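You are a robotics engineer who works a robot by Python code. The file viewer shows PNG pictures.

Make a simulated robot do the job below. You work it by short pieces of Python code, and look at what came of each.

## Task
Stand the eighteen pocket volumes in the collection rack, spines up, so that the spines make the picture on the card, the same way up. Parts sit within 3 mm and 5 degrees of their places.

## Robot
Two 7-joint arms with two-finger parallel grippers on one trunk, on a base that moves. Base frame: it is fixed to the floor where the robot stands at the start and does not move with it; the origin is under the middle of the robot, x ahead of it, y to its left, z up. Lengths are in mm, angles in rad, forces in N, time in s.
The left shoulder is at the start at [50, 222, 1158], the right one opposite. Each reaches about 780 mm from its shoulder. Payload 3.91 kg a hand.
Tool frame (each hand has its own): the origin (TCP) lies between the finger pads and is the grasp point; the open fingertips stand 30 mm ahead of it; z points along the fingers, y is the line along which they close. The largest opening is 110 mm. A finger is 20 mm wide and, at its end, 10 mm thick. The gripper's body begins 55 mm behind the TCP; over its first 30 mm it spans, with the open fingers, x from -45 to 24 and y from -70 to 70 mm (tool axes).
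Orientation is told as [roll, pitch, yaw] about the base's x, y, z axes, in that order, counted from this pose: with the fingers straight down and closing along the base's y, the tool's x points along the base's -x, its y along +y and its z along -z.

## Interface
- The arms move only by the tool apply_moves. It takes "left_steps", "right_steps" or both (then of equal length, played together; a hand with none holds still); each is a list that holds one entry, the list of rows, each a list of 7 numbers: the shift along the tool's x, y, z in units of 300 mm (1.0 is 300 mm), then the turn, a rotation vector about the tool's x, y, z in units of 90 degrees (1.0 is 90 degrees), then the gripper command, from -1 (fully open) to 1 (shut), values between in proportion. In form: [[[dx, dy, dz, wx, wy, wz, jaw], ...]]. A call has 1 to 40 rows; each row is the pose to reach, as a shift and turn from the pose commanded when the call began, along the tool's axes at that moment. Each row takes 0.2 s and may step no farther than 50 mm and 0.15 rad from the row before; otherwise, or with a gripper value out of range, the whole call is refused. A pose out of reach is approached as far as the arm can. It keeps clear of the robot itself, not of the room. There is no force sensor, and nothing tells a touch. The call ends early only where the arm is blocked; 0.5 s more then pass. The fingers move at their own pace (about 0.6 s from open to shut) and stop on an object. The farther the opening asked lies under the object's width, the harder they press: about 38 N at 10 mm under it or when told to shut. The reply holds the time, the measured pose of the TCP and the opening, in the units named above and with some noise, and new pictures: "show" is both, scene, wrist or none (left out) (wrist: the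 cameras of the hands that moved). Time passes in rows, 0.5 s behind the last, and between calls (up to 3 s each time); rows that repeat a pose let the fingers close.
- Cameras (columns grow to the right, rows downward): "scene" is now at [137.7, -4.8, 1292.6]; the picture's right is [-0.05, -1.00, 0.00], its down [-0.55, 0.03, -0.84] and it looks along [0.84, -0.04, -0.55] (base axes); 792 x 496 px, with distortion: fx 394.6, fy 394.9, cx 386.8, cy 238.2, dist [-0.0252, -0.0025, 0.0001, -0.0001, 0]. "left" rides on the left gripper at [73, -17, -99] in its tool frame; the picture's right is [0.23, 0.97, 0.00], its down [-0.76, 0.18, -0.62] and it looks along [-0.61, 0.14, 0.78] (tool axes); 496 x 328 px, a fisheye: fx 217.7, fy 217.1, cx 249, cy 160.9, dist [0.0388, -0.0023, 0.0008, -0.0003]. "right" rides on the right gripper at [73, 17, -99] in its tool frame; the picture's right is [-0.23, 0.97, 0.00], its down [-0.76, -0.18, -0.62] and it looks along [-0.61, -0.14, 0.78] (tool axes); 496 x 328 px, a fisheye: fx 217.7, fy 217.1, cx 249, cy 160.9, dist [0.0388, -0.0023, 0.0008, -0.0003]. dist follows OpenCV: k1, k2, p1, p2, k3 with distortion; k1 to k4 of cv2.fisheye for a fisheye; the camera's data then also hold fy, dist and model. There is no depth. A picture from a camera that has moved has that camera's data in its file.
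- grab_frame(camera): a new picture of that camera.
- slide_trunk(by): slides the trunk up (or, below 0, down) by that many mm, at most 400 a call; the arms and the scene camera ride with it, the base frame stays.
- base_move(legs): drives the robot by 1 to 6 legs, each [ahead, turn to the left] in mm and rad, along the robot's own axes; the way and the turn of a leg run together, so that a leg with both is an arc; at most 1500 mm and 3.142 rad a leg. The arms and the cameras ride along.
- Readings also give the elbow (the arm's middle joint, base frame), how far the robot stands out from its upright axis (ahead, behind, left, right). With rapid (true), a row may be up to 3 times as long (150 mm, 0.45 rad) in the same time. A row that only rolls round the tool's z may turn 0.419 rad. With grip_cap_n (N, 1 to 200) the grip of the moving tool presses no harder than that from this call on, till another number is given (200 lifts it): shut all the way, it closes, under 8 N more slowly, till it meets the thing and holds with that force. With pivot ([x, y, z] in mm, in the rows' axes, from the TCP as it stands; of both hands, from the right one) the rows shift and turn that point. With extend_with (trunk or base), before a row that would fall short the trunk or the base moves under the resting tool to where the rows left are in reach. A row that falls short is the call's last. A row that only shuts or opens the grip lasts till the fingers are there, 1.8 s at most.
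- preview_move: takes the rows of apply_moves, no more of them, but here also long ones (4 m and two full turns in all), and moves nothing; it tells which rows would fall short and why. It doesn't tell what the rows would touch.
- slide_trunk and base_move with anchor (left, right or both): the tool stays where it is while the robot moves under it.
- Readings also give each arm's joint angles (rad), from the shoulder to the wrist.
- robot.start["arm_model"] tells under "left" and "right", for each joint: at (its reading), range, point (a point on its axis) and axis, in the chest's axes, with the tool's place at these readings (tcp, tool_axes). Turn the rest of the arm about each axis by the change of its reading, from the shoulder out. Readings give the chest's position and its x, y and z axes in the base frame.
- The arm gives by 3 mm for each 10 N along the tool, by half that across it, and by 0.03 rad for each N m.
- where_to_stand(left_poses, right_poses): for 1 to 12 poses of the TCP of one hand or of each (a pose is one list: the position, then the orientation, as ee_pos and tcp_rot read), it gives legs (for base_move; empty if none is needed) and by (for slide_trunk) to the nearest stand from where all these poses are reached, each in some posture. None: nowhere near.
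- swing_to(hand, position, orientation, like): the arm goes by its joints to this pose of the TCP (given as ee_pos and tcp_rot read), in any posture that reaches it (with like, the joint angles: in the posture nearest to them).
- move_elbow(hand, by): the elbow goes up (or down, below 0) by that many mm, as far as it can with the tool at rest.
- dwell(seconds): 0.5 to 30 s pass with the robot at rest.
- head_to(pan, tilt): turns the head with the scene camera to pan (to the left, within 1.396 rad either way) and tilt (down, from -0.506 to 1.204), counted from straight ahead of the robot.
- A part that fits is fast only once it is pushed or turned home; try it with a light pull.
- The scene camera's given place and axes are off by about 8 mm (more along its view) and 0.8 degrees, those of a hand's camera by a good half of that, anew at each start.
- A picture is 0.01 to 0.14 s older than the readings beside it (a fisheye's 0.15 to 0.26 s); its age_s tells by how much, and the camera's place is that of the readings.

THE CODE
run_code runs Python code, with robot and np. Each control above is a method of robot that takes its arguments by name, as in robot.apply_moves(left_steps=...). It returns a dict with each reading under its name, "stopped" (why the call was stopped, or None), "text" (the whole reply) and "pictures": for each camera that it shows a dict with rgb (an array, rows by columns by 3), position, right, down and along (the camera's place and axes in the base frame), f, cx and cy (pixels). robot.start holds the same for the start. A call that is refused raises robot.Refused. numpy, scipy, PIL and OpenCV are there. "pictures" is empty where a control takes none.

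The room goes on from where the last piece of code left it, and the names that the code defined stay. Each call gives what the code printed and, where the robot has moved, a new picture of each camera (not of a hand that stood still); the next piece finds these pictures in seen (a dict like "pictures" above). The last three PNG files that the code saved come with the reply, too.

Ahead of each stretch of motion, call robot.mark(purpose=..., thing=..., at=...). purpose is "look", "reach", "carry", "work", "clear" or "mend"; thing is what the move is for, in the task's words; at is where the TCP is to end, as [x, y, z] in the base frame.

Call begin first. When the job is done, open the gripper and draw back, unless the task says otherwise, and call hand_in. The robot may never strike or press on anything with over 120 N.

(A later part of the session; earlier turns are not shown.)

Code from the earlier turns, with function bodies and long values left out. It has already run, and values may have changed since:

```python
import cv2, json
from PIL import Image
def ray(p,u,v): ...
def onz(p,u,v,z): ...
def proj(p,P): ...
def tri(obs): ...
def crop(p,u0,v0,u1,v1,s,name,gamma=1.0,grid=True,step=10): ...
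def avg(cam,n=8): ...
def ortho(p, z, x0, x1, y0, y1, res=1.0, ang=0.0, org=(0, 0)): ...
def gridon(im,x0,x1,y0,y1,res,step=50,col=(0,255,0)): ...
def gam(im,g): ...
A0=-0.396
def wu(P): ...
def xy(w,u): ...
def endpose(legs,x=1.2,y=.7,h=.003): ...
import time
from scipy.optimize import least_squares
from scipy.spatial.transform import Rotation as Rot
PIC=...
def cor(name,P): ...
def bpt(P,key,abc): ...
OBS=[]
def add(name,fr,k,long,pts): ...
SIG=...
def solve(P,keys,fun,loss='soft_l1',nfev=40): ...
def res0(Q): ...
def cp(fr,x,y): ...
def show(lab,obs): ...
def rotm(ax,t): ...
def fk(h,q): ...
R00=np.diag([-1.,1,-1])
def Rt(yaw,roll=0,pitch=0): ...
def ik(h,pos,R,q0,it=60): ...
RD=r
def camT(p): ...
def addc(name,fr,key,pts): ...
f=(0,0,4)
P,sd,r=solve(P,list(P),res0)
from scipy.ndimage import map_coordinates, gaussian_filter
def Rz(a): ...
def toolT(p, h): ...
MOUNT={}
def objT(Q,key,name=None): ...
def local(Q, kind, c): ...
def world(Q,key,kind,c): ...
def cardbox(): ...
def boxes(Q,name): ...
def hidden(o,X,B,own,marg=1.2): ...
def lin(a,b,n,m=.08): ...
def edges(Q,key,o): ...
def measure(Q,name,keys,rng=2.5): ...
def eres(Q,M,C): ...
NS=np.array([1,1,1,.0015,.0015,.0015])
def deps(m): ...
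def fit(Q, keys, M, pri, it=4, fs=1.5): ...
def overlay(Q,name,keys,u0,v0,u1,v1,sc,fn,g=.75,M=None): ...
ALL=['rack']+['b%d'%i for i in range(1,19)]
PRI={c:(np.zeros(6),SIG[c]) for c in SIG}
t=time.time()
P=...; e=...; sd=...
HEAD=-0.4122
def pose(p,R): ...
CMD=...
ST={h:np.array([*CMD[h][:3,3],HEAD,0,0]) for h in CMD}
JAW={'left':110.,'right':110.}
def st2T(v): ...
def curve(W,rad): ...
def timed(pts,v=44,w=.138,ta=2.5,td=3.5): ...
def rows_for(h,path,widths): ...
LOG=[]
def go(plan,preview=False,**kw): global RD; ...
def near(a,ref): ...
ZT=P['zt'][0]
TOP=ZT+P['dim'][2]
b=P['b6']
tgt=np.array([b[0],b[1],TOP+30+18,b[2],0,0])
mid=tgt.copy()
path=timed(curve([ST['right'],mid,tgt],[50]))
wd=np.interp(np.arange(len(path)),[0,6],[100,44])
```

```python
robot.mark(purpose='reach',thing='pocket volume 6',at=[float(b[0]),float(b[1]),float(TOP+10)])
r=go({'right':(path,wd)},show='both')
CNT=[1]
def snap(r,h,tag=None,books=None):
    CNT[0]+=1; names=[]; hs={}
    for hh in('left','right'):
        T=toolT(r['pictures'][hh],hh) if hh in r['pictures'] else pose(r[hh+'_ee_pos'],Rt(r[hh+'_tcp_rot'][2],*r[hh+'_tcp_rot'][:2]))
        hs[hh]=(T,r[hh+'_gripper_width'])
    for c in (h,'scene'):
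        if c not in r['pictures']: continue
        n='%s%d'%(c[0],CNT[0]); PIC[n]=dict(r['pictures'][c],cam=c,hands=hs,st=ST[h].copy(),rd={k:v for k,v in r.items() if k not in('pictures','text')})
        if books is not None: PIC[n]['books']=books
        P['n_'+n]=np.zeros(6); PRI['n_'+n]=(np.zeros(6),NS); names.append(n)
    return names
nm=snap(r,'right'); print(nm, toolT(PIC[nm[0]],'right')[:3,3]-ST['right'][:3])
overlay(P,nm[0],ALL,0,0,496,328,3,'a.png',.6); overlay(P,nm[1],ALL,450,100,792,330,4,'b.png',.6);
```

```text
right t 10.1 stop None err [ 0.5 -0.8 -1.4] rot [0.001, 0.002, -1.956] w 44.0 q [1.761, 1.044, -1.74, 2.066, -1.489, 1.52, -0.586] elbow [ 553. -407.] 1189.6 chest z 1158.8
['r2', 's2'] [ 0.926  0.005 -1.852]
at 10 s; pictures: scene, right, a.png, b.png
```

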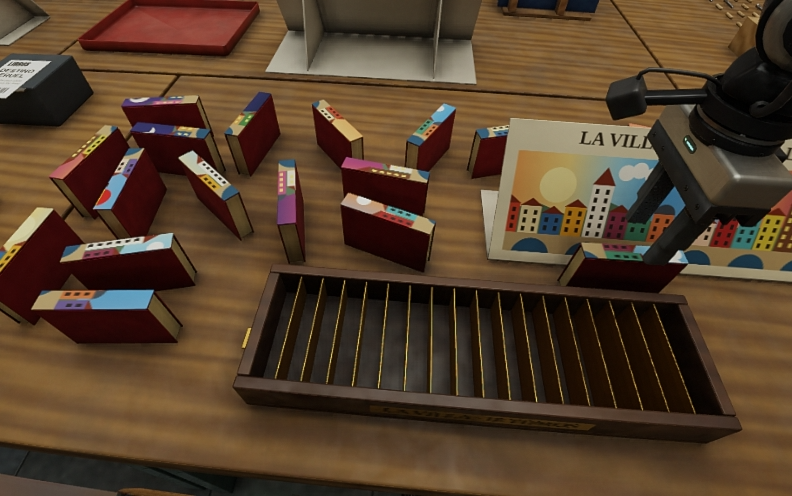

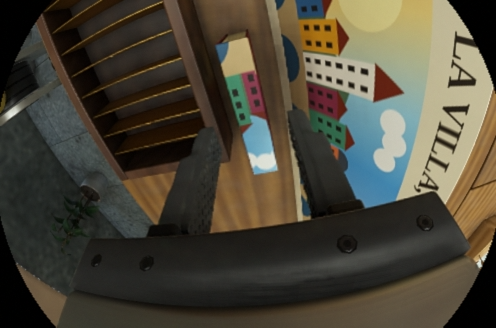

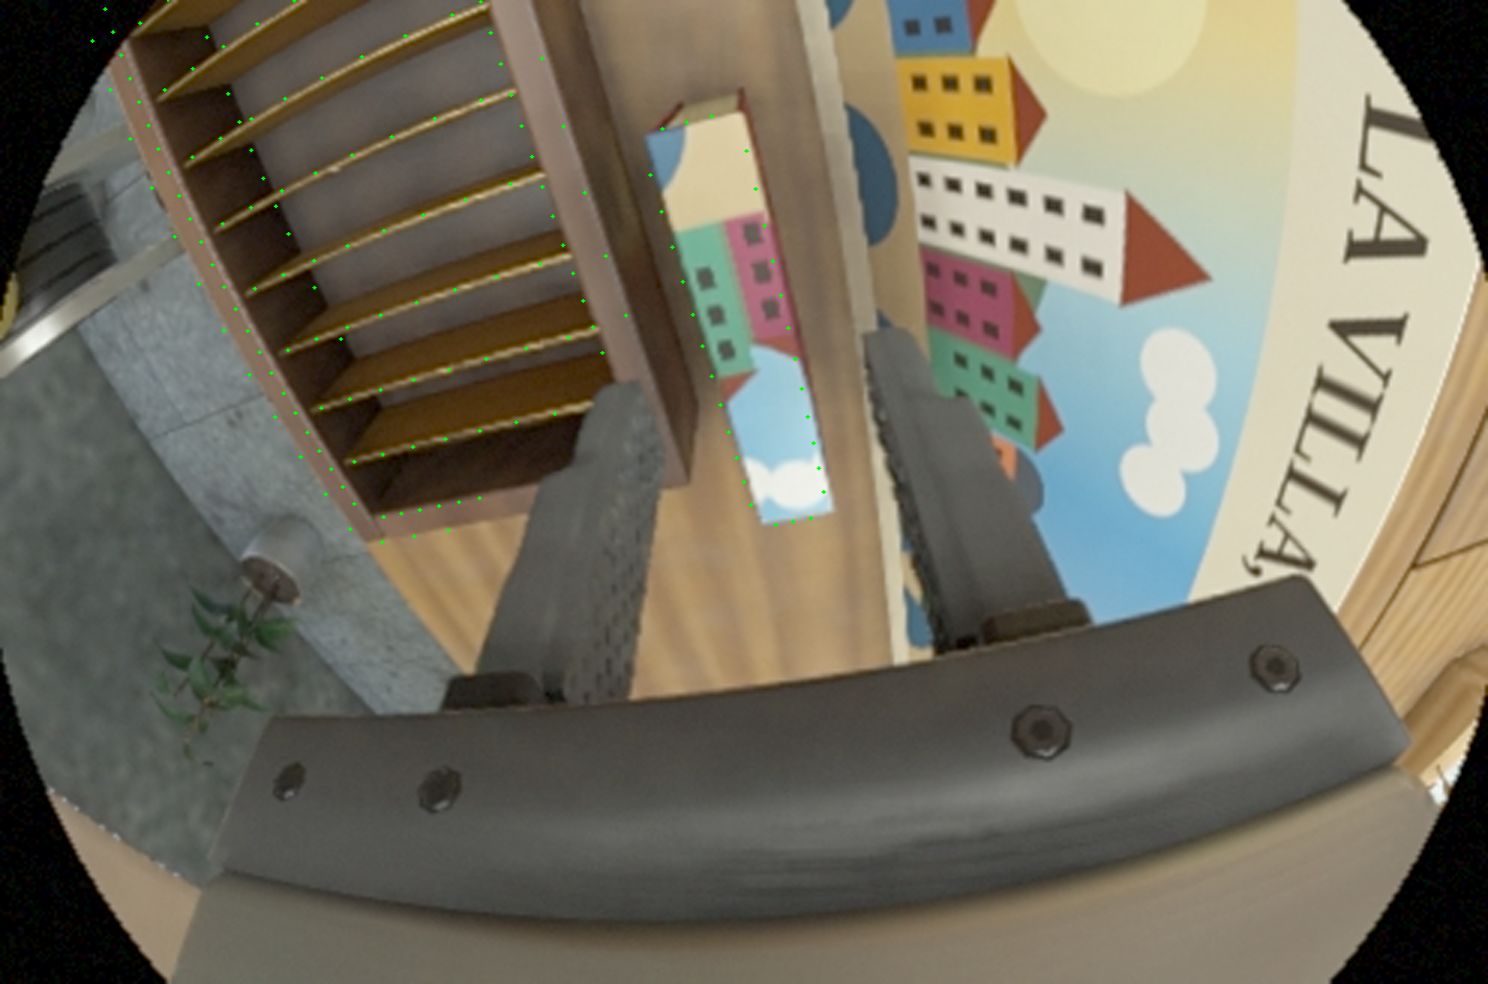

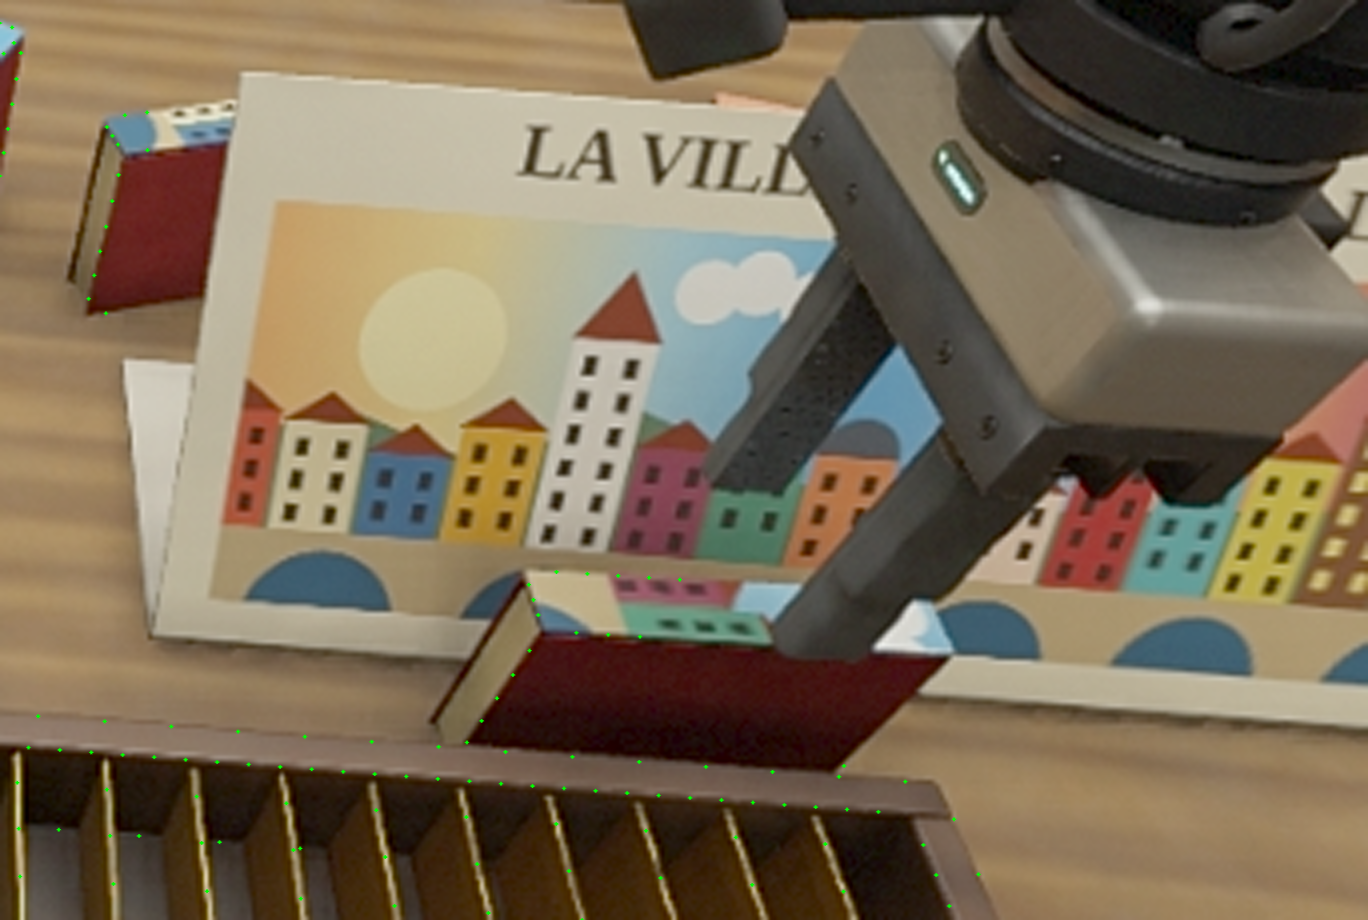

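```python
def gfit(names,keys=None,rngs=(3,2,1.5),verbose=True):
    global P
    for rng in rngs:
        M=[m for n in names for m in measure(P,n,['rack']+PIC[n].get('books',ALL[1:]),rng)]
        ks=keys or (['scene','left','right','zt','dim','rdim','rin','bias']+sorted({m['key'] for m in M})+['n_'+n for n in names])
        P,sd,e=fit(P,ks,M,PRI,it=3)
    print(len(e),np.median(np.abs(e)))
    if verbose:
        for k in ks:
            if k[0]!='b' or k=='bias': print(k,P[k],sd[k])
    return sd
P,sd,e=fit(P,['n_r2'],measure(P,'r2',ALL,4),PRI)
sd=gfit(list(PIC)); print(P['b6'])
crop(PIC['r2'],170,95,340,195,9,'a.png',.55,step=5)
crop(PIC['R1'],130,85,400,185,6,'b.png',.55,step=5)
crop(PIC['s2'],610,185,710,275,11,'c.png',.5,step=5)
```

```text
5541 0.14063715102342794
scene [-1.799 11.213 -9.52   0.016  0.016 -0.009] [0.99  1.214 1.298 0.001 0.001 0.001]
left [ 0.248  4.187 -1.947 -0.007 -0.003 -0.   ] [1.221 1.425 1.415 0.001 0.002 0.002]
right [-1.328 -0.432  8.496 -0.002 -0.    -0.002] [0.817 1.123 1.324 0.001 0.001 0.001]
zt [863.428] [1.553]
dim [109.742  20.481  74.523] [0.21  0.057 0.153]
rdim [133.938 444.347  49.283] [0.254 0.808 0.125]
rin [113.999 421.686   3.082   8.28   23.371] [0.214 0.762 0.165 0.231 0.043]
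bias [-0.073 -0.135] [0.011 0.013]
rack [ 576.082 -250.459   -0.397] [0.804 0.776 0.002]
n_S0 [ 0.528  0.374 -0.074 -0.    -0.    -0.   ] [0.641 0.558 0.533 0.001 0.001 0.001]
n_S1 [-0.037 -0.434  0.37  -0.     0.     0.   ] [0.727 0.679 0.526 0.001 0.001 0.001]
n_S2 [-0.607  0.108  0.165 -0.     0.001 -0.   ] [0.822 0.685 0.733 0.001 0.001 0.001]
n_R0 [ 0.207  0.051 -1.145  0.001  0.     0.   ] [0.795 0.779 0.701 0.001 0.001 0.001]
n_L0 [-0.051 -0.117  0.522 -0.001 -0.    -0.001] [0.789 0.778 0.753 0.001 0.001 0.001]
n_S3 [-0.446  0.137 -0.146  0.    -0.     0.   ] [0.567 0.539 0.488 0.001 0.001 0.001]
n_R1 [ 0.294 -0.482 -0.868 -0.001 -0.001 -0.001] [0.736 0.725 0.626 0.001 0.001 0.001]
n_L1 [ 0.483  0.055  0.064  0.001 -0.001  0.001] [0.795 0.758 0.745 0.001 0.001 0.001]
n_r2 [0.02  0.202 1.232 0.001 0.001 0.001] [0.892 0.889 0.653 0.001 0.001 0.001]
n_s2 [-0.391  0.107 -0.121 -0.    -0.     0.   ] [0.568 0.54  0.488 0.001 0.001 0.001]
[ 604.112 -442.495   -1.95 ]
at 10 s; pictures: a.png, b.png, c.png
```

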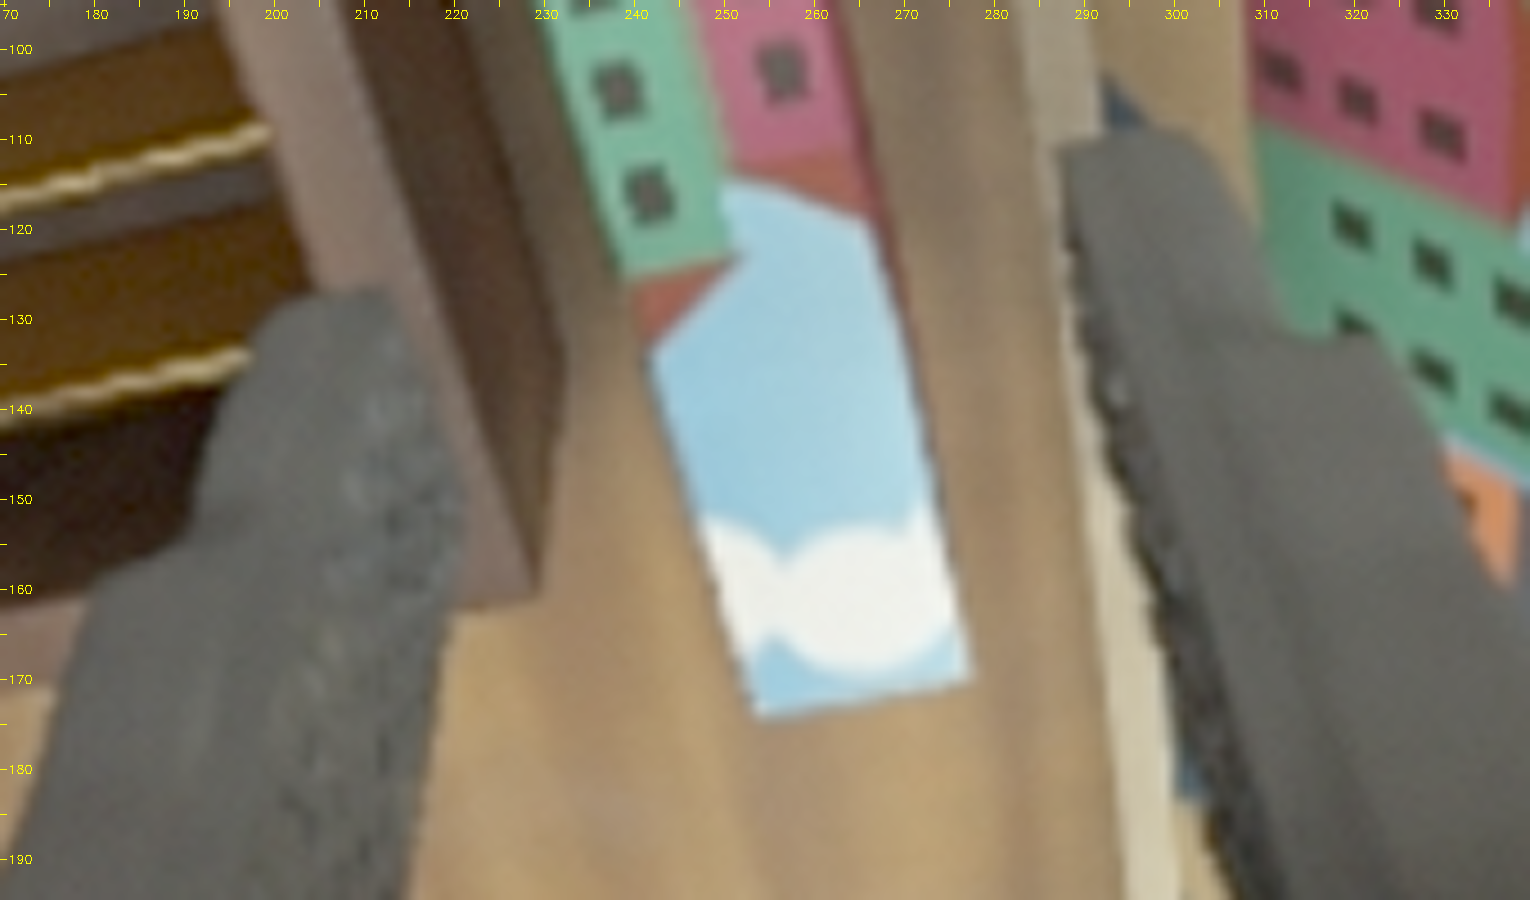

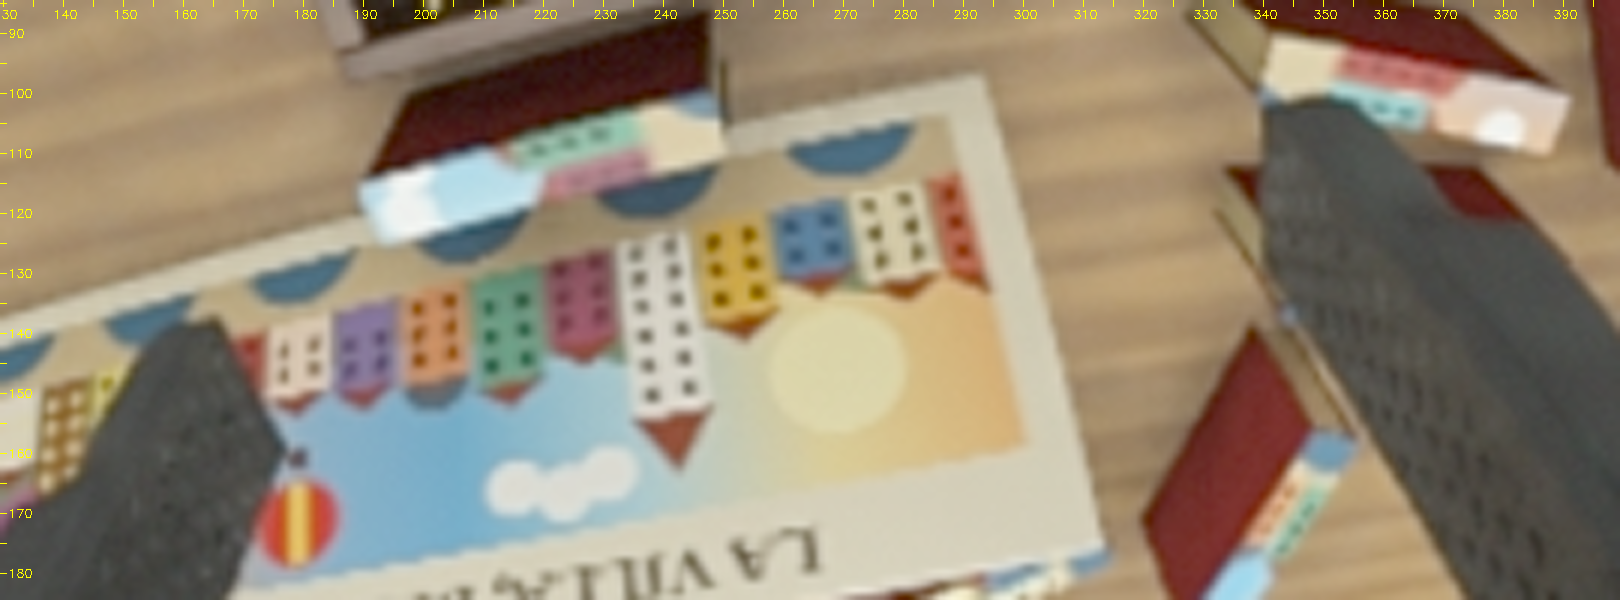

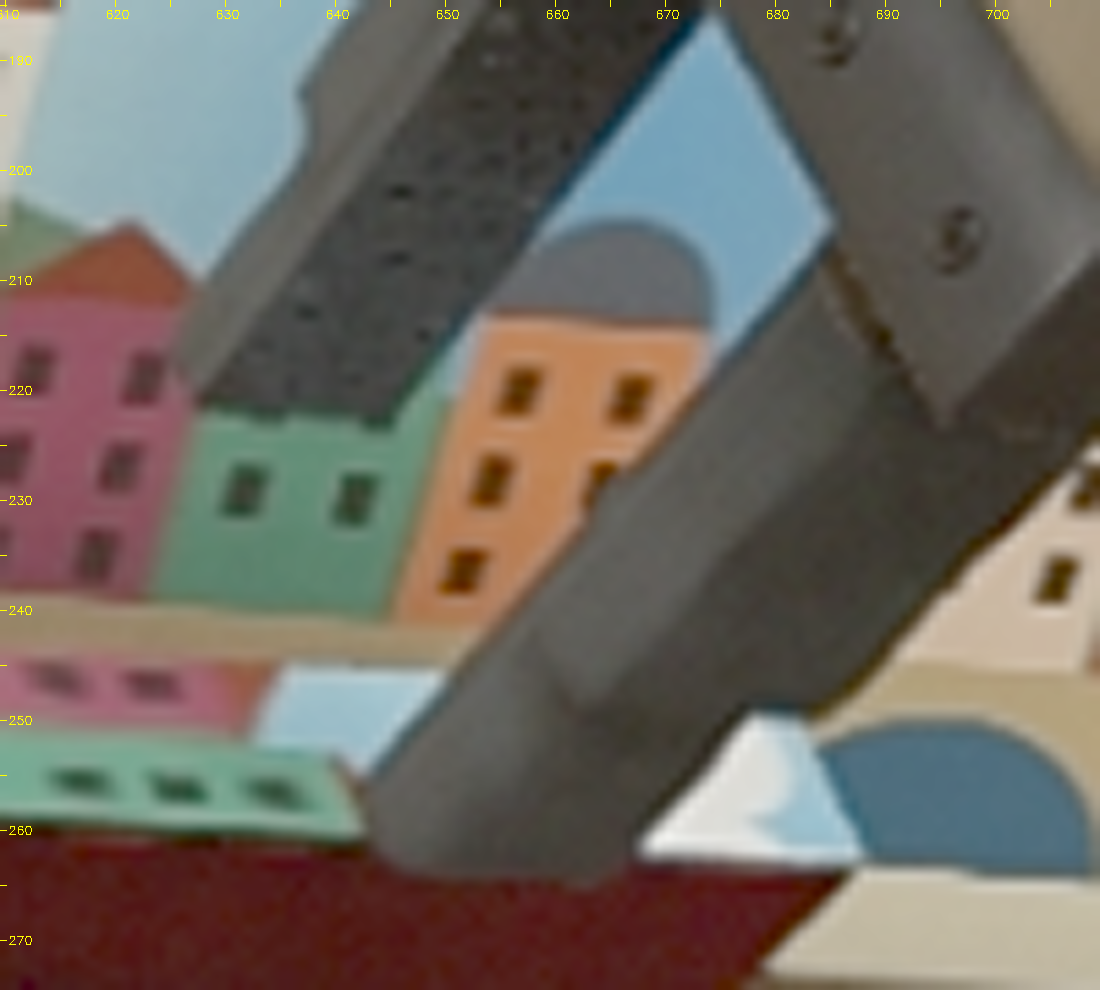

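```python
def camInTool(h,Q):
    d=Q[h]; D=pose(d[:3],Rot.from_rotvec(d[3:]).as_matrix()); return MOUNT[h]@D
def toolcam(h,Q,shift=(0,0,0)):
    T=camInTool(h,Q); p=dict(PIC['R0' if h=='right' else 'L0']); p['position']=T[:3,3]+shift; p['right'],p['down'],p['along']=T[:3,:3].T; return p
def trueTool(n,Q):
    return camT(cor(n,Q))@np.linalg.inv(camInTool(PIC[n]['cam'],Q))
FO={'right':[((10,-22,30),cp((170,95,9),385,288)),((-10,-22,30),cp((170,95,9),467,500)),((10,22,30),cp((170,95,9),1058,150)),
  ((10,-54.9,30),cp((130,85,6),215,316)),((-10,-54.9,30),cp((130,85,6),285,453)),((10,54.9,30),cp((130,85,6),1265,103)),((-10,54.9,30),cp((130,85,6),1266,255))]}
tc=toolcam('right',P); print(tc['position'])
for X,uv in FO['right']: print(X,proj(tc,X)-uv)
rr=least_squares(lambda x:np.concatenate([proj(toolcam('right',P,x),X)-uv for X,uv in FO['right']]),np.zeros(3)); print(rr.x,rr.fun)
T=trueTool('r2',P); Ti=np.linalg.inv(T)
for a,b_ in((cp((170,95,9),1058,150),cp((610,185,11),200,408)),):
    X,e=tri([(cor('r2',P),*a),(cor('s2',P),*b_)]); print(X,(Ti@np.r_[X,1])[:3],e)
for X,uv in(((10,22,30),cp((610,185,11),200,408)),((-10,22,30),cp((610,185,11),392,420))): print(proj(cor('s2',P),(T@np.r_[X,1])[:3])-uv)
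print(T[:3,3],ST['right'],(Ti@np.r_[P['b6'][:2],P['zt'][0]+P['dim'][2],1]))
```

```text
[ 68.472  14.581 -92.089]
(10, -22, 30) [ 1.681 -5.547]
(-10, -22, 30) [ 1.645 -4.127]
(10, 22, 30) [-4.441 -4.38 ]
(10, -54.9, 30) [ 3.439 -5.295]
(-10, -54.9, 30) [ 3.175 -5.315]
(10, 54.9, 30) [-6.251 -3.608]
(-10, 54.9, 30) [-5.822 -1.643]
[-1.728 -0.975  8.805] [ 0.341 -1.412  0.983  1.199 -1.229 -1.016 -0.365 -0.716  0.315  0.189  0.078 -0.691 -0.054  2.684]
[ 630.129 -443.032  958.926] [ 7.878 24.089 27.344] [array([ 0. , -0.1]), array([ 0.1, -0. ])]
[-2.507  2.979]
[-1.389  3.129]
[ 604.751 -441.358  986.188] [ 603.815 -441.602  986.828   -1.953    0.       0.   ] [-1.427 -0.289 48.231  1.   ]
at 10 s; pictures: none, as the robot has not moved
```

```python
TIP={'right':26.5,'left':28.}
def zt(): return P['zt'][0]
def top(): return P['zt'][0]+P['dim'][2]
OFF={'right':trueTool('r2',P)[:3,3]-ST['right'][:3],'left':np.zeros(3)}   # true minus commanded
b=P['b6']; tgt=np.array([b[0],b[1],top()+TIP['right']-20,b[2],0,0]); tgt[:3]-=OFF['right']; tgt[:3]-=Rt(b[2])@[0,0.8,0]
path=timed(curve([ST['right'],tgt],[]),v=25); print(len(path),tgt)
wd=[44]*(len(path)-1)+[40,12,12]; path=np.vstack([path,path[-1],path[-1]])
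robot.mark(purpose='reach',thing='pocket volume 6',at=list(map(float,tgt[:3])))
r=go({'right':(path,wd)},show='both')
FREE=[k for k in ALL[1:] if k!='b6']
nm=snap(r,'right',books=FREE+['h3']); P['h3']=np.array([*P['b6'],zt(),0,0])
overlay(P,nm[0],['rack','h3'],100,0,400,230,4,'a.png',.6); overlay(P,nm[1],['rack','h3'],530,180,730,320,6,'b.png',.6);
```

```text
5 [ 602.433 -442.442  945.092   -1.95     0.       0.   ]
right t 12.1 stop None err [ 0.2 -1.3  0.3] rot [-0.001, 0.002, -1.956] w 20.3 q [1.723, 1.038, -1.826, 2.066, -1.56, 1.426, -0.581] elbow [ 556. -406.] 1179.0 chest z 1156.3
at 12 s; pictures: scene, right, a.png, b.png
```

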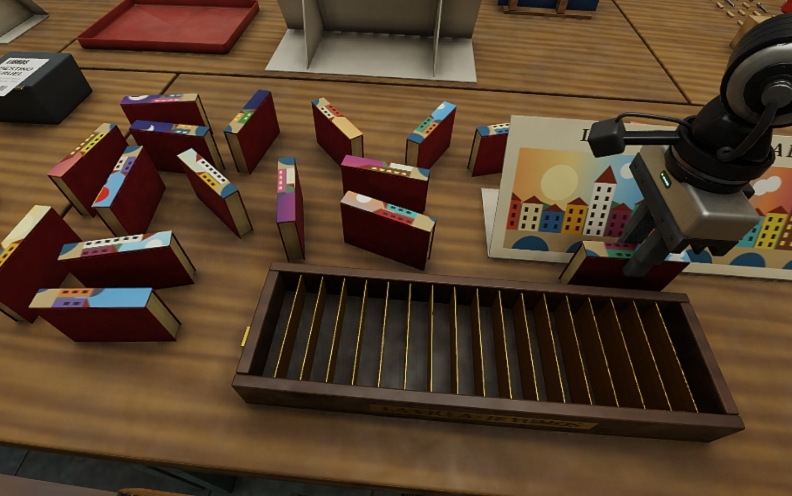

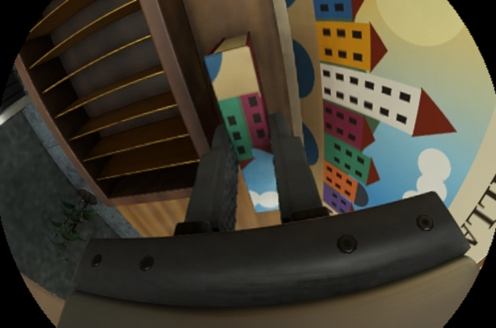

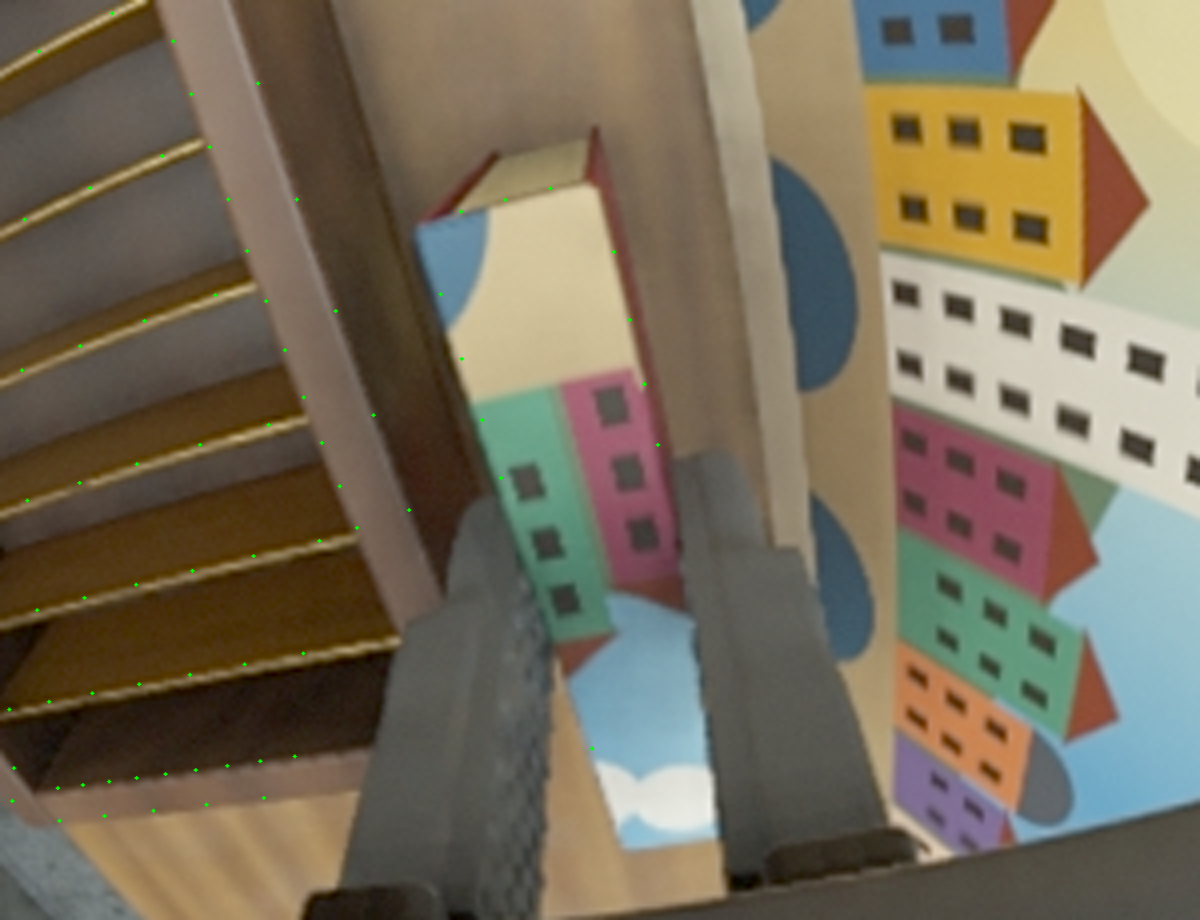

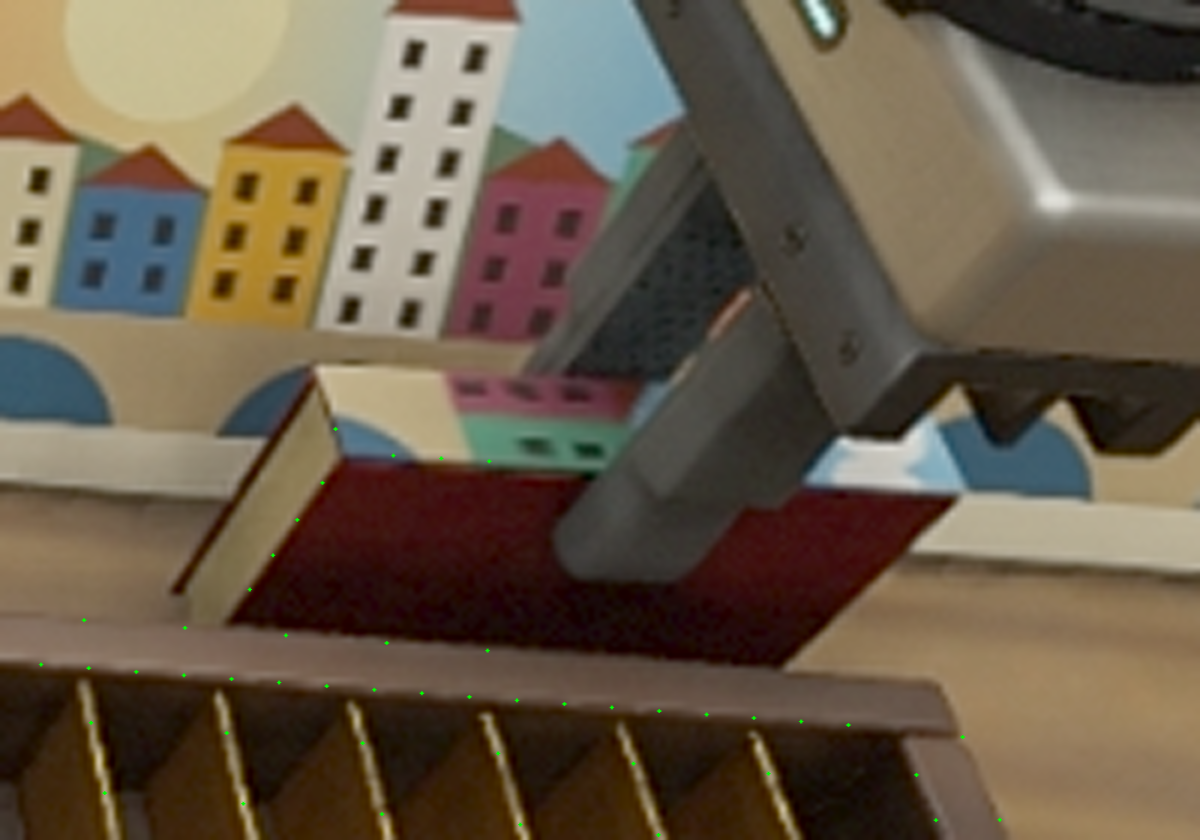

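```python
P['pg']=np.array([1.6,1.5,1.5]); PRI['pg']=(P['pg'].copy(),1.0); del P['h3']
def objT(Q,key,name=None):
    if '@' in key:
        g,n=key.split('@'); T=trueTool(n,Q); v=Q[g]
        return T[:3,:3]@Rot.from_rotvec(v[3:]).as_matrix()@R00, T[:3,:3]@v[:3]+T[:3,3]-T[:3,:3]@Rot.from_rotvec(v[3:]).as_matrix()@R00@[0,0,Q['dim'][2]]
    b=Q[key]
    if len(b)==3: return Rz(b[2]),np.array([b[0],b[1],Q['zt'][0]])
    return Rot.from_rotvec([b[4],b[5],0]).as_matrix()@Rz(b[2]),np.array([b[0],b[1],b[3]])
_local0=local
def local(Q,kind,c):
    if kind in('pg0','pg1'):
        D=Q['dim'];g=Q['pg']; rec=g[1] if kind=='pg1' else 0
        return np.stack([c[:,0]*(D[0]/2-rec),c[:,1]*(D[1]/2-g[0]),g[2]+c[:,2]*(D[2]-g[2])],1)
    return _local0(Q,kind,c)
def edges(Q,key,o):
    E=[]
    if key=='rack':
        for sg in(1,-1):
            E.append(('in',*lin((sg,-1,1),(sg,1,1),60,.02),0)); E.append(('in',*lin((-1,sg,1),(1,sg,1),12),0))
            E.append(('out',*lin((sg,-1,1),(sg,1,1),25,.02),0)); E.append(('out',*lin((-1,sg,1),(1,sg,1),8),0))
            E.append(('in',*lin((sg,-1,0),(sg,1,0),36,.028),0))
        E.append(('out',*lin((-1,-1,0),(-1,1,0),20,.02),0))
        for i in range(-8,9): E.append(('div',*lin((-1,i,1),(1,i,1),10,.06),1))
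    else:
        R,t=objT(Q,key); ol=(o-t)@R; k=3 if '@' in key else 1; dist=np.linalg.norm(ol); D=Q['dim']
        for sg in(1,-1):
            E.append(('book',*lin((-1,sg,1),(1,sg,1),12*k,.08/k),0)); E.append(('book',*lin((sg,-1,1),(sg,1,1),3*k,.22),0))
            if ol[1]*sg>D[1]/2+.06*dist:
                E.append(('book',*lin((-1,sg,0),(1,sg,0),8*k),0))
                for a in(1,-1): E.append(('book',*lin((a,sg,0),(a,sg,1),6*k,.12),0))
            if ol[0]*sg>D[0]/2+.05*dist and k>1:
                for s2 in(1,-1): E.append(('pg0' if ol[1]*s2>D[1]/2-2 else 'pg1',*lin((sg,s2,0),(sg,s2,1),10,.12),0))
                E.append(('pg1',*lin((sg,-1,0),(sg,1,0),5,.22),0))
    return E
def boxes(Q,name):
    p=PIC[name]; B=[]
    for k in p.get('books',ALL[1:]):
        R,t=objT(Q,k); B.append((k,t+R@[0,0,Q['dim'][2]/2],R,Q['dim']/2))
    R,t=objT(Q,'rack');D=Q['rdim'];ri=Q['rin']
    for sg in(1,-1):
        B.append(('rack',t+R@[sg*(D[0]+ri[0])/4,0,D[2]/2],R,np.array([(D[0]-ri[0])/4,D[1]/2,D[2]/2])))
        B.append(('rack',t+R@[0,sg*(D[1]+ri[1])/4,D[2]/2],R,np.array([D[0]/2,(D[1]-ri[1])/4,D[2]/2])))
    for i in range(-8,9): B.append(('rack',t+R@[0,i*ri[4],(D[2]-ri[2])/2],R,np.array([ri[0]/2,.9,(D[2]-ri[2])/2])))
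    B.append(('card',*cardbox()))
    for h,(T,wd) in p.get('hands',{}).items():
        m=3
        if h==p['cam']: T=trueTool(name,Q); m=-.3
        R=T[:3,:3];t=T[:3,3]
        for sg in(1,-1):
            B.append(('hand',t+R@[0,sg*(wd/2+5.5),14],R,np.array([10.5+m,5+m,14+m])))
            B.append(('hand',t+R@[0,sg*(wd/2+8.5),-25],R,np.array([11+m,8+m,32+m])))
        B.append(('hand',t+R@[-10,0,-72],R,np.array([36+m,70+m,19+m])))
        if h!=p['cam']:
            B.append(('hand',t+R@[-8,0,-150],R,np.array([52,62,70.]))); B.append(('hand',t+R@[65,0,-125],R,np.array([38,38,35.])))
    return B
def hidden(o,X,B,own,marg=1.2,shr=.45):
    hid=np.zeros(len(X),bool)
    for k,c,R,hd in B:
        hd=hd-shr if k==own else hd+marg
        oo=(o-c)@R; d=(X-o)@R; d=np.where(np.abs(d)<1e-9,1e-9,d)
        t1=(-hd-oo)/d;t2=(hd-oo)/d; tn=np.minimum(t1,t2).max(1);tf=np.maximum(t1,t2).min(1)
        hid|=(tn<tf)&(tn<1)&(tf>0)
    return hid
def visible(p,X,B,key,kind):
    if kind[:2]=='pg': B=[b for b in B if b[0]!=key]
    return ~hidden(p['position'],X,B,key)&((X-p['position'])@p['along']>30)
def measure(Q,name,keys,rng=2.5):
    p=cor(name,Q); o=p['position']; B=boxes(Q,name); out=[]
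    if 'flt' not in PIC[name]: PIC[name]['flt']=[gaussian_filter(PIC[name]['rgb'][...,i].astype(float),.5) for i in range(3)]
    im=PIC[name]['flt']; H,W=im[0].shape; ss=np.arange(-rng-1.5,rng+1.51,.25)
    for key in keys:
        G={}
        for kind,c,dc,ridge in edges(Q,key,o): G.setdefault((kind,ridge),[]).append((c,dc))
        for (kind,ridge),v in G.items():
            c=np.vstack([x[0] for x in v]);dc=np.vstack([x[1] for x in v])
            X=world(Q,key,kind,c); uv=proj(p,X); tg=proj(p,world(Q,key,kind,c+dc))-uv
            ok=(uv[:,0]>5)&(uv[:,0]<W-6)&(uv[:,1]>5)&(uv[:,1]<H-6)
            if p['model']=='fisheye': ok&=np.hypot(uv[:,0]-p['cx'],uv[:,1]-p['cy'])<240
            if not ok.any(): continue
            ok&=visible(p,X,B,key,kind)
            if not ok.any(): continue
            c=c[ok];uv=uv[ok];tg=tg[ok];tg/=np.linalg.norm(tg,axis=1,keepdims=True)+1e-12;nn=np.stack([-tg[:,1],tg[:,0]],1)
            pts=uv[:,None,None,:]+ss[None,:,None,None]*nn[:,None,None,:]+np.array([-1.5,-.5,.5,1.5])[None,None,:,None]*tg[:,None,None,:]
            pr=np.stack([map_coordinates(ch,[pts[...,1],pts[...,0]],order=1).mean(2) for ch in im],-1)
            lum=pr.mean(-1); g=np.zeros_like(lum)
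            if ridge: g[:,5:-5]=np.minimum(lum[:,5:-5]-lum[:,:-10],lum[:,5:-5]-lum[:,10:])*.5+(lum[:,5:-5]-(lum[:,:-10]+lum[:,10:])/2)*.5
            else: g[:,2:-2]=np.linalg.norm(pr[:,4:]-pr[:,:-4],axis=-1)/1.7
            sc=g*np.exp(-.5*(ss/(rng*.8))**2); lm=np.zeros_like(g,bool); lm[:,1:-1]=(g[:,1:-1]>=g[:,:-2])&(g[:,1:-1]>g[:,2:]); lm&=np.abs(ss)<=rng
            sc=np.where(lm,sc,0); j=np.clip(sc.argmax(1),3,len(ss)-4); i=np.arange(len(j)); good=(sc[i,j]>0)&(g[i,j]>4)
            d=ss[j]+.25*.5*(g[i,j-1]-g[i,j+1])/np.minimum(g[i,j-1]-2*g[i,j]+g[i,j+1],-1e-6)
            pol=np.zeros(len(j)) if ridge else np.tanh((lum[i,j+3]-lum[i,j-3])/15)
            if good.any(): out.append(dict(name=name,key=key,kind=kind,c=c[good],uv=(uv+d[:,None]*nn)[good],n=nn[good],pol=pol[good],w=np.clip(g[i,j]/15,.3,1)[good]))
    return out
def deps(m):
    d={PIC[m['name']]['cam'],'n_'+m['name'],m['key'],'zt','bias'}|({'rdim','rin'} if m['key']=='rack' else {'dim'})
    if m['kind'][:2]=='pg': d.add('pg')
    if '@' in m['key']: g,n=m['key'].split('@'); d|={g,'n_'+n,PIC[n]['cam']}
    return d
def overlay(Q,name,keys,u0,v0,u1,v1,sc,fn,g=.75):
    p=cor(name,Q); im=cv2.resize(gam(p['rgb'][v0:v1,u0:u1],g),None,fx=sc,fy=sc,interpolation=cv2.INTER_CUBIC); B=boxes(Q,name)
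    for key in keys:
        for kind,c,dc,ridge in edges(Q,key,p['position']):
            X=world(Q,key,kind,c); ok=visible(p,X,B,key,kind)
            for u,v in proj(p,X)[ok]: cv2.circle(im,(int(((u-u0+.5)*sc-.5)*16),int(((v-v0+.5)*sc-.5)*16)),18,(0,255,0) if key=='rack' else (0,255,255),-1,cv2.LINE_AA,4)
    if fn: Image.fromarray(im).save(fn)
    return im
def gfit(names,keys=None,rngs=(3,2,1.5),verbose=True,it=3):
    global P
    for rng in rngs:
        M=[m for n in names for m in measure(P,n,['rack']+PIC[n].get('books',ALL[1:]),rng)]
        ks=keys or (['scene','left','right','zt','dim','rdim','rin','bias','pg']+sorted({m['key'].split('@')[0] for m in M})+['n_'+n for n in names])
        P,sd,e=fit(P,ks,M,PRI,it=it)
    print('fit',len(e),round(float(np.median(np.abs(e))),3))
    if verbose:
        for k in ks:
            if k[0]!='b' or k=='bias': print(k,P[k],sd[k])
    return sd
GS=np.array([3,1,3,.006,.01,.006])
P['g6']=np.array([0,.8,6.5,0,0,0]); PRI['g6']=(P['g6'].copy(),GS)
for n in('r3','s3'): PIC[n]['books']=FREE+['g6@r3']
gfit(['r3','s3'],['n_r3','n_s3','g6','pg'])
overlay(P,'r3',['rack','g6@r3'],150,0,340,230,5,'a.png',.6);
```

```text
fit 1307 0.15
n_r3 [ 0.017  0.357 -1.077  0.001  0.    -0.001] [0.116 0.163 0.171 0.001 0.001 0.001]
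n_s3 [-0.356  0.149 -0.136 -0.    -0.     0.   ] [0.076 0.098 0.074 0.    0.    0.   ]
g6 [-0.74   0.567  6.667  0.     0.008 -0.002] [0.064 0.056 0.206 0.002 0.003 0.001]
pg [1.076 2.432 2.041] [0.105 0.193 0.867]
at 12 s; pictures: a.png
```

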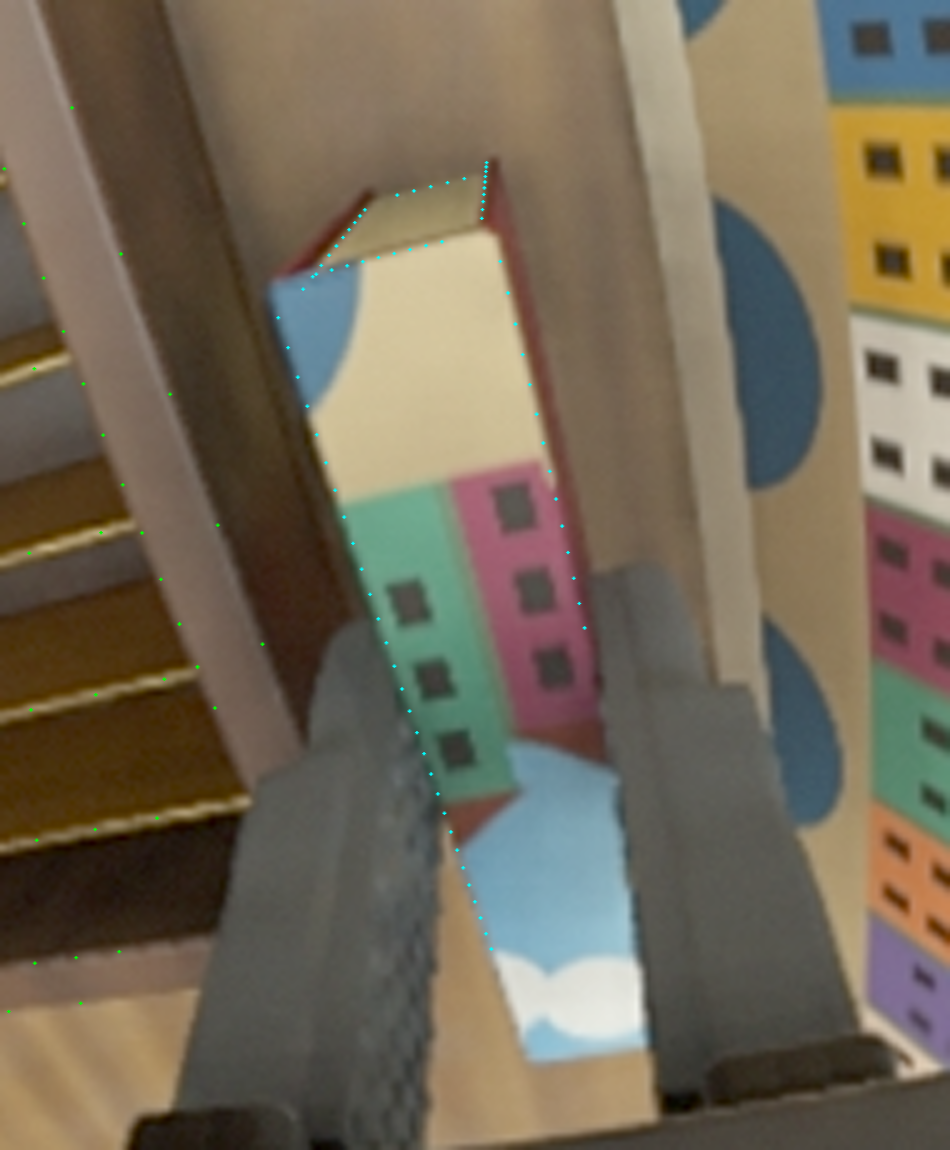

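```python
_boxes1=boxes
def boxes(Q,name):
    B=_boxes1(Q,name); out=[]
    for k,c,R,hd in B:
        if k=='hand' and abs(hd[1]-69.7)<.01: c=c+R@[-2,0,-1]; hd=hd-[2,0,0]
        out.append((k,c,R,hd))
    return out
print('off',trueTool('r3',P)[:3,3]-ST['right'][:3],OFF['right'])
def rerr(n): return Rot.from_matrix(trueTool(n,P)[:3,:3]@st2T(PIC[n]['st'])[:3,:3].T).as_rotvec()
print(rerr('r2')*1e3,rerr('r3')*1e3)
SEATED=[]
def slot(k,Q=None):
    Q=Q or P; R,t=objT(Q,'rack'); return t+R@[0,(9.5-k)*Q['rin'][4],Q['rin'][3]]
def obstacles(skip=()):
    B=[]
    for k in FREE+SEATED:
        if k in skip: continue
        R,t=objT(P,k); B.append((k,t+R@[0,0,P['dim'][2]/2],R,P['dim']/2))
    R,t=objT(P,'rack'); B.append(('rack',t+[0,0,P['rdim'][2]/2],R,P['rdim']/2)); B.append(('card',*cardbox()))
    B.append(('bookstand',np.array([*xy(700,720),935]),Rz(A0),np.array([110,100,75.])))
    B.append(('box',np.array([*xy(1030,720),895]),Rz(A0),np.array([80,80,40.])))
    B.append(('display',np.array([*xy(1290,170),1000]),Rz(A0),np.array([120,215,140.])))
    return B
def boxpts(c,hd,st=8):
    g=[np.linspace(-a,a,max(2,int(2*a/st)+1)) for a in hd]; G=np.stack(np.meshgrid(*g,indexing='ij'),-1).reshape(-1,3)
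    return G[(np.abs(np.abs(G)-hd)<1e-6).any(1)]+c
def handpts(wd,held=None):
    pts=[boxpts(np.array([0,sg*(wd/2+5),17]),np.array([10,5,11.]),5) for sg in(1,-1)]+[boxpts(np.array([0,sg*(wd/2+8),-25]),np.array([11,8,32.])) for sg in(1,-1)]
    pts+=[boxpts(np.array([-10.5,0,-105]),np.array([34.5,70,50.]),12),boxpts(np.array([80,0,-115]),np.array([25,40,25.]),12)]
    if held is not None: pts.append(boxpts(held[:3]+[0,0,P['dim'][2]/2],P['dim']/2,6))
    return np.vstack(pts)
def clear(path,wd,held=None,skip=(),start=None):
    B=obstacles(skip); wd=np.broadcast_to(wd,len(path)); out=[]; pv=start if start is not None else path[0]
    for v,w in zip(path,wd):
        pts=handpts(w,held); best=(999,'')
        for vv in((pv+v)/2,v):
            T=st2T(vv); X=pts@T[:3,:3].T+T[:3,3]
            for k,c,R,hd in B:
                q=np.abs((X-c)@R)-hd; d=(np.linalg.norm(np.maximum(q,0),axis=1)+np.minimum(q.max(1),0)).min()
                if d<best[0]: best=(d,k)
        out.append('%d%s'%(round(best[0]),best[1][:3] if best[0]<25 else '')); pv=v
    print('clear',' '.join(out))
def hover_pose(h,k,g,yaw_ref,zb):
    # commanded pose that puts the held volume's foot over slot k at height zb
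    yaw=P['rack'][2]+np.pi*np.round((yaw_ref-P['rack'][2])/np.pi)+g[5]-ROFF[h][2]
    c=slot(k); c[2]=zb+P['dim'][2]
    return np.array([*(c-Rt(yaw)@g[:3]-OFF[h]),yaw,0,0])
ROFF={'right':np.array([0,0,(rerr('r2')[2]+rerr('r3')[2])/2]),'left':np.zeros(3)}
def rim(): return zt()+P['rdim'][2]
def arch(a,b,zc,r0=45,r1=40,f0=0.,f1=0.):
    u=a.copy();u[2]=max(zc,a[2]+.01);v=b.copy();v[2]=max(zc,b[2]+.01)
    r0=r0 if isinstance(r0,tuple) else (r0,r0*1.6); r1=r1 if isinstance(r1,tuple) else (r1*1.6,r1)
    return curve([a,u,v,b],[r0,r1])
g=P['g6']; tgt=hover_pose('right',6,g,HEAD,rim()+8)
path=timed(arch(ST['right'],tgt,ST['right'][2]+90,r0=35,r1=25)); print(len(path),tgt)
clear(path,20,g,start=ST['right']); print(go({'right':(path,12)},preview=True)['text'])
```

```text
off [ 0.877  0.962 -1.068] [ 0.936  0.243 -0.64 ]
[ 1.623 -3.372 -2.088] [ 2.567 -1.007 -2.84 ]
17 [ 605.866 -175.502 1002.542   -0.396    0.       0.   ]
clear 14rac 21rac 20rac 32 39 41 41 41 41 41 41 41 40 39 31 15rac 9rac
every row is in reach
at 12 s; pictures: scene
```

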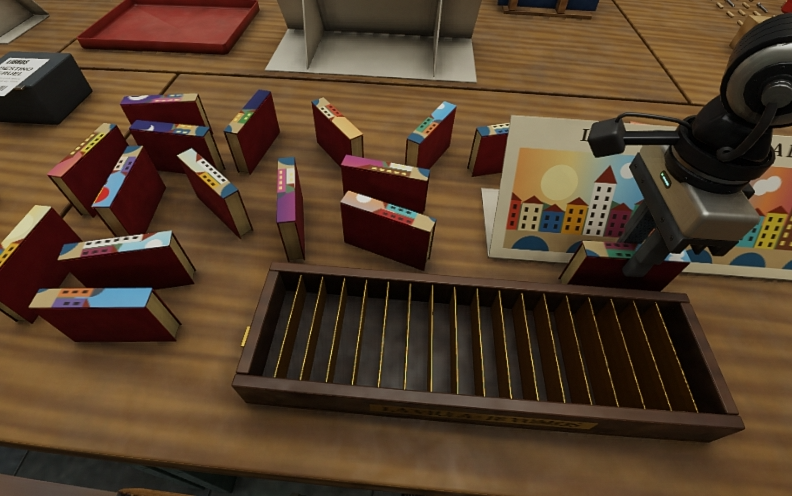

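```python
def anchor(n,h):
    # start a hand picture's correction from the commanded pose (steadier than the reading)
    T=st2T(PIC[n]['st']); T[:3,3]+=OFF[h]; T[:3,:3]=Rot.from_rotvec(ROFF[h]).as_matrix()@T[:3,:3]
    P['n_'+n]=np.zeros(6); Tc=T@camInTool(h,P); C0=camT(cor(n,P))
    P['n_'+n]=np.r_[Tc[:3,3]-C0[:3,3],Rot.from_matrix(Tc[:3,:3]@C0[:3,:3].T).as_rotvec()]
def look(r,h,k=None,rngs=(3,2,1.5),extra=()):
    nm=snap(r,h,books=FREE+SEATED); anchor(nm[0],h); keys=['n_'+n for n in nm]+list(extra)
    if len(nm)>1 and LASTS[0] is not None: P['n_'+nm[1]]=P['n_'+LASTS[0]].copy()
    if len(nm)>1: LASTS[0]=nm[1]
    if k is not None:
        gk='g%d_%s'%(k,nm[0]); P[gk]=P['g%d'%k].copy(); PRI[gk]=(P[gk].copy(),GS); keys.append(gk)
        for n in nm: PIC[n]['books']=FREE+SEATED+[gk+'@'+nm[0]]
    gfit(nm,keys,rngs,verbose=False,it=2)
    T=trueTool(nm[0],P); print(nm,'off',(T[:3,3]-ST[h][:3]).round(2),'rot mrad',(rerr(nm[0])*1e3).round(1),'n',P['n_'+nm[0]][:3].round(1),P['n_'+nm[-1]][:3].round(1))
    if k is not None: P['g%d'%k]=P[gk].copy(); print('in hand',P[gk][:3].round(2),(P[gk][3:]*1e3).round(1))
    return nm
LASTS=['s3']
def misfit(key,k):
    R,t=objT(P,key); Rr,tr=objT(P,'rack'); c=slot(k)
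    if R[:,0]@Rr[:,0]<0: R=R@Rz(np.pi)
    d=Rr.T@(t-c); w=Rr.T@Rot.from_matrix(R@Rr.T).as_rotvec()
    print('foot vs slot %d: along %.2f across %.2f up %.2f | roll %.1f pitch %.1f yaw %.1f mrad'%(k,*d,*(w*1e3)))
    return d,w
def view(nm,k=None,fn='a.png',g=.6):
    keys=['rack']+PIC[nm[0]]['books']; ims=[overlay(P,nm[0],keys,140,0,360,230,4,None,g)]
    if len(nm)>1:
        T=trueTool(nm[0],P); u,v=proj(cor(nm[1],P),T[:3,3]+[0,0,-50]).astype(int); u=int(np.clip(u,100,692)); v=int(np.clip(v,115,381))
        ims.append(overlay(P,nm[1],keys,u-100,v-115,u+100,v+115,4,None,g))
    Image.fromarray(np.hstack(ims)).save(fn)
robot.mark(purpose='carry',thing='pocket volume 6',at=list(map(float,tgt[:3]-[0,0,49])))
r=go({'right':(path,12)},show='both')
nm=look(r,'right',6); d,w=misfit(PIC[nm[0]]['books'][-1],6); view(nm)
```

```text
right t 15.9 stop None err [ 0.4  0.7 -0.5] rot [0.007, -0.001, -0.397] w 20.3 q [1.768, 0.241, -1.606, 2.1, -1.401, 1.48, -1.309] elbow [ 685. -213.] 1213.1 chest z 1156.6
fit 1139 0.166
['r4', 's4'] off [-0.64  0.79 -0.24] rot mrad [ 5.  -2.4  0.2] n [0.6 1.3 1.6] [-0.5  0.2 -0.2]
in hand [-0.65  0.71  5.73] [-2.9  9.3 -2.5]
foot vs slot 6: along -2.43 across 0.70 up 50.35 | roll 8.4 pitch 9.1 yaw 3.5 mrad
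at 16 s; pictures: scene, right, a.png
```

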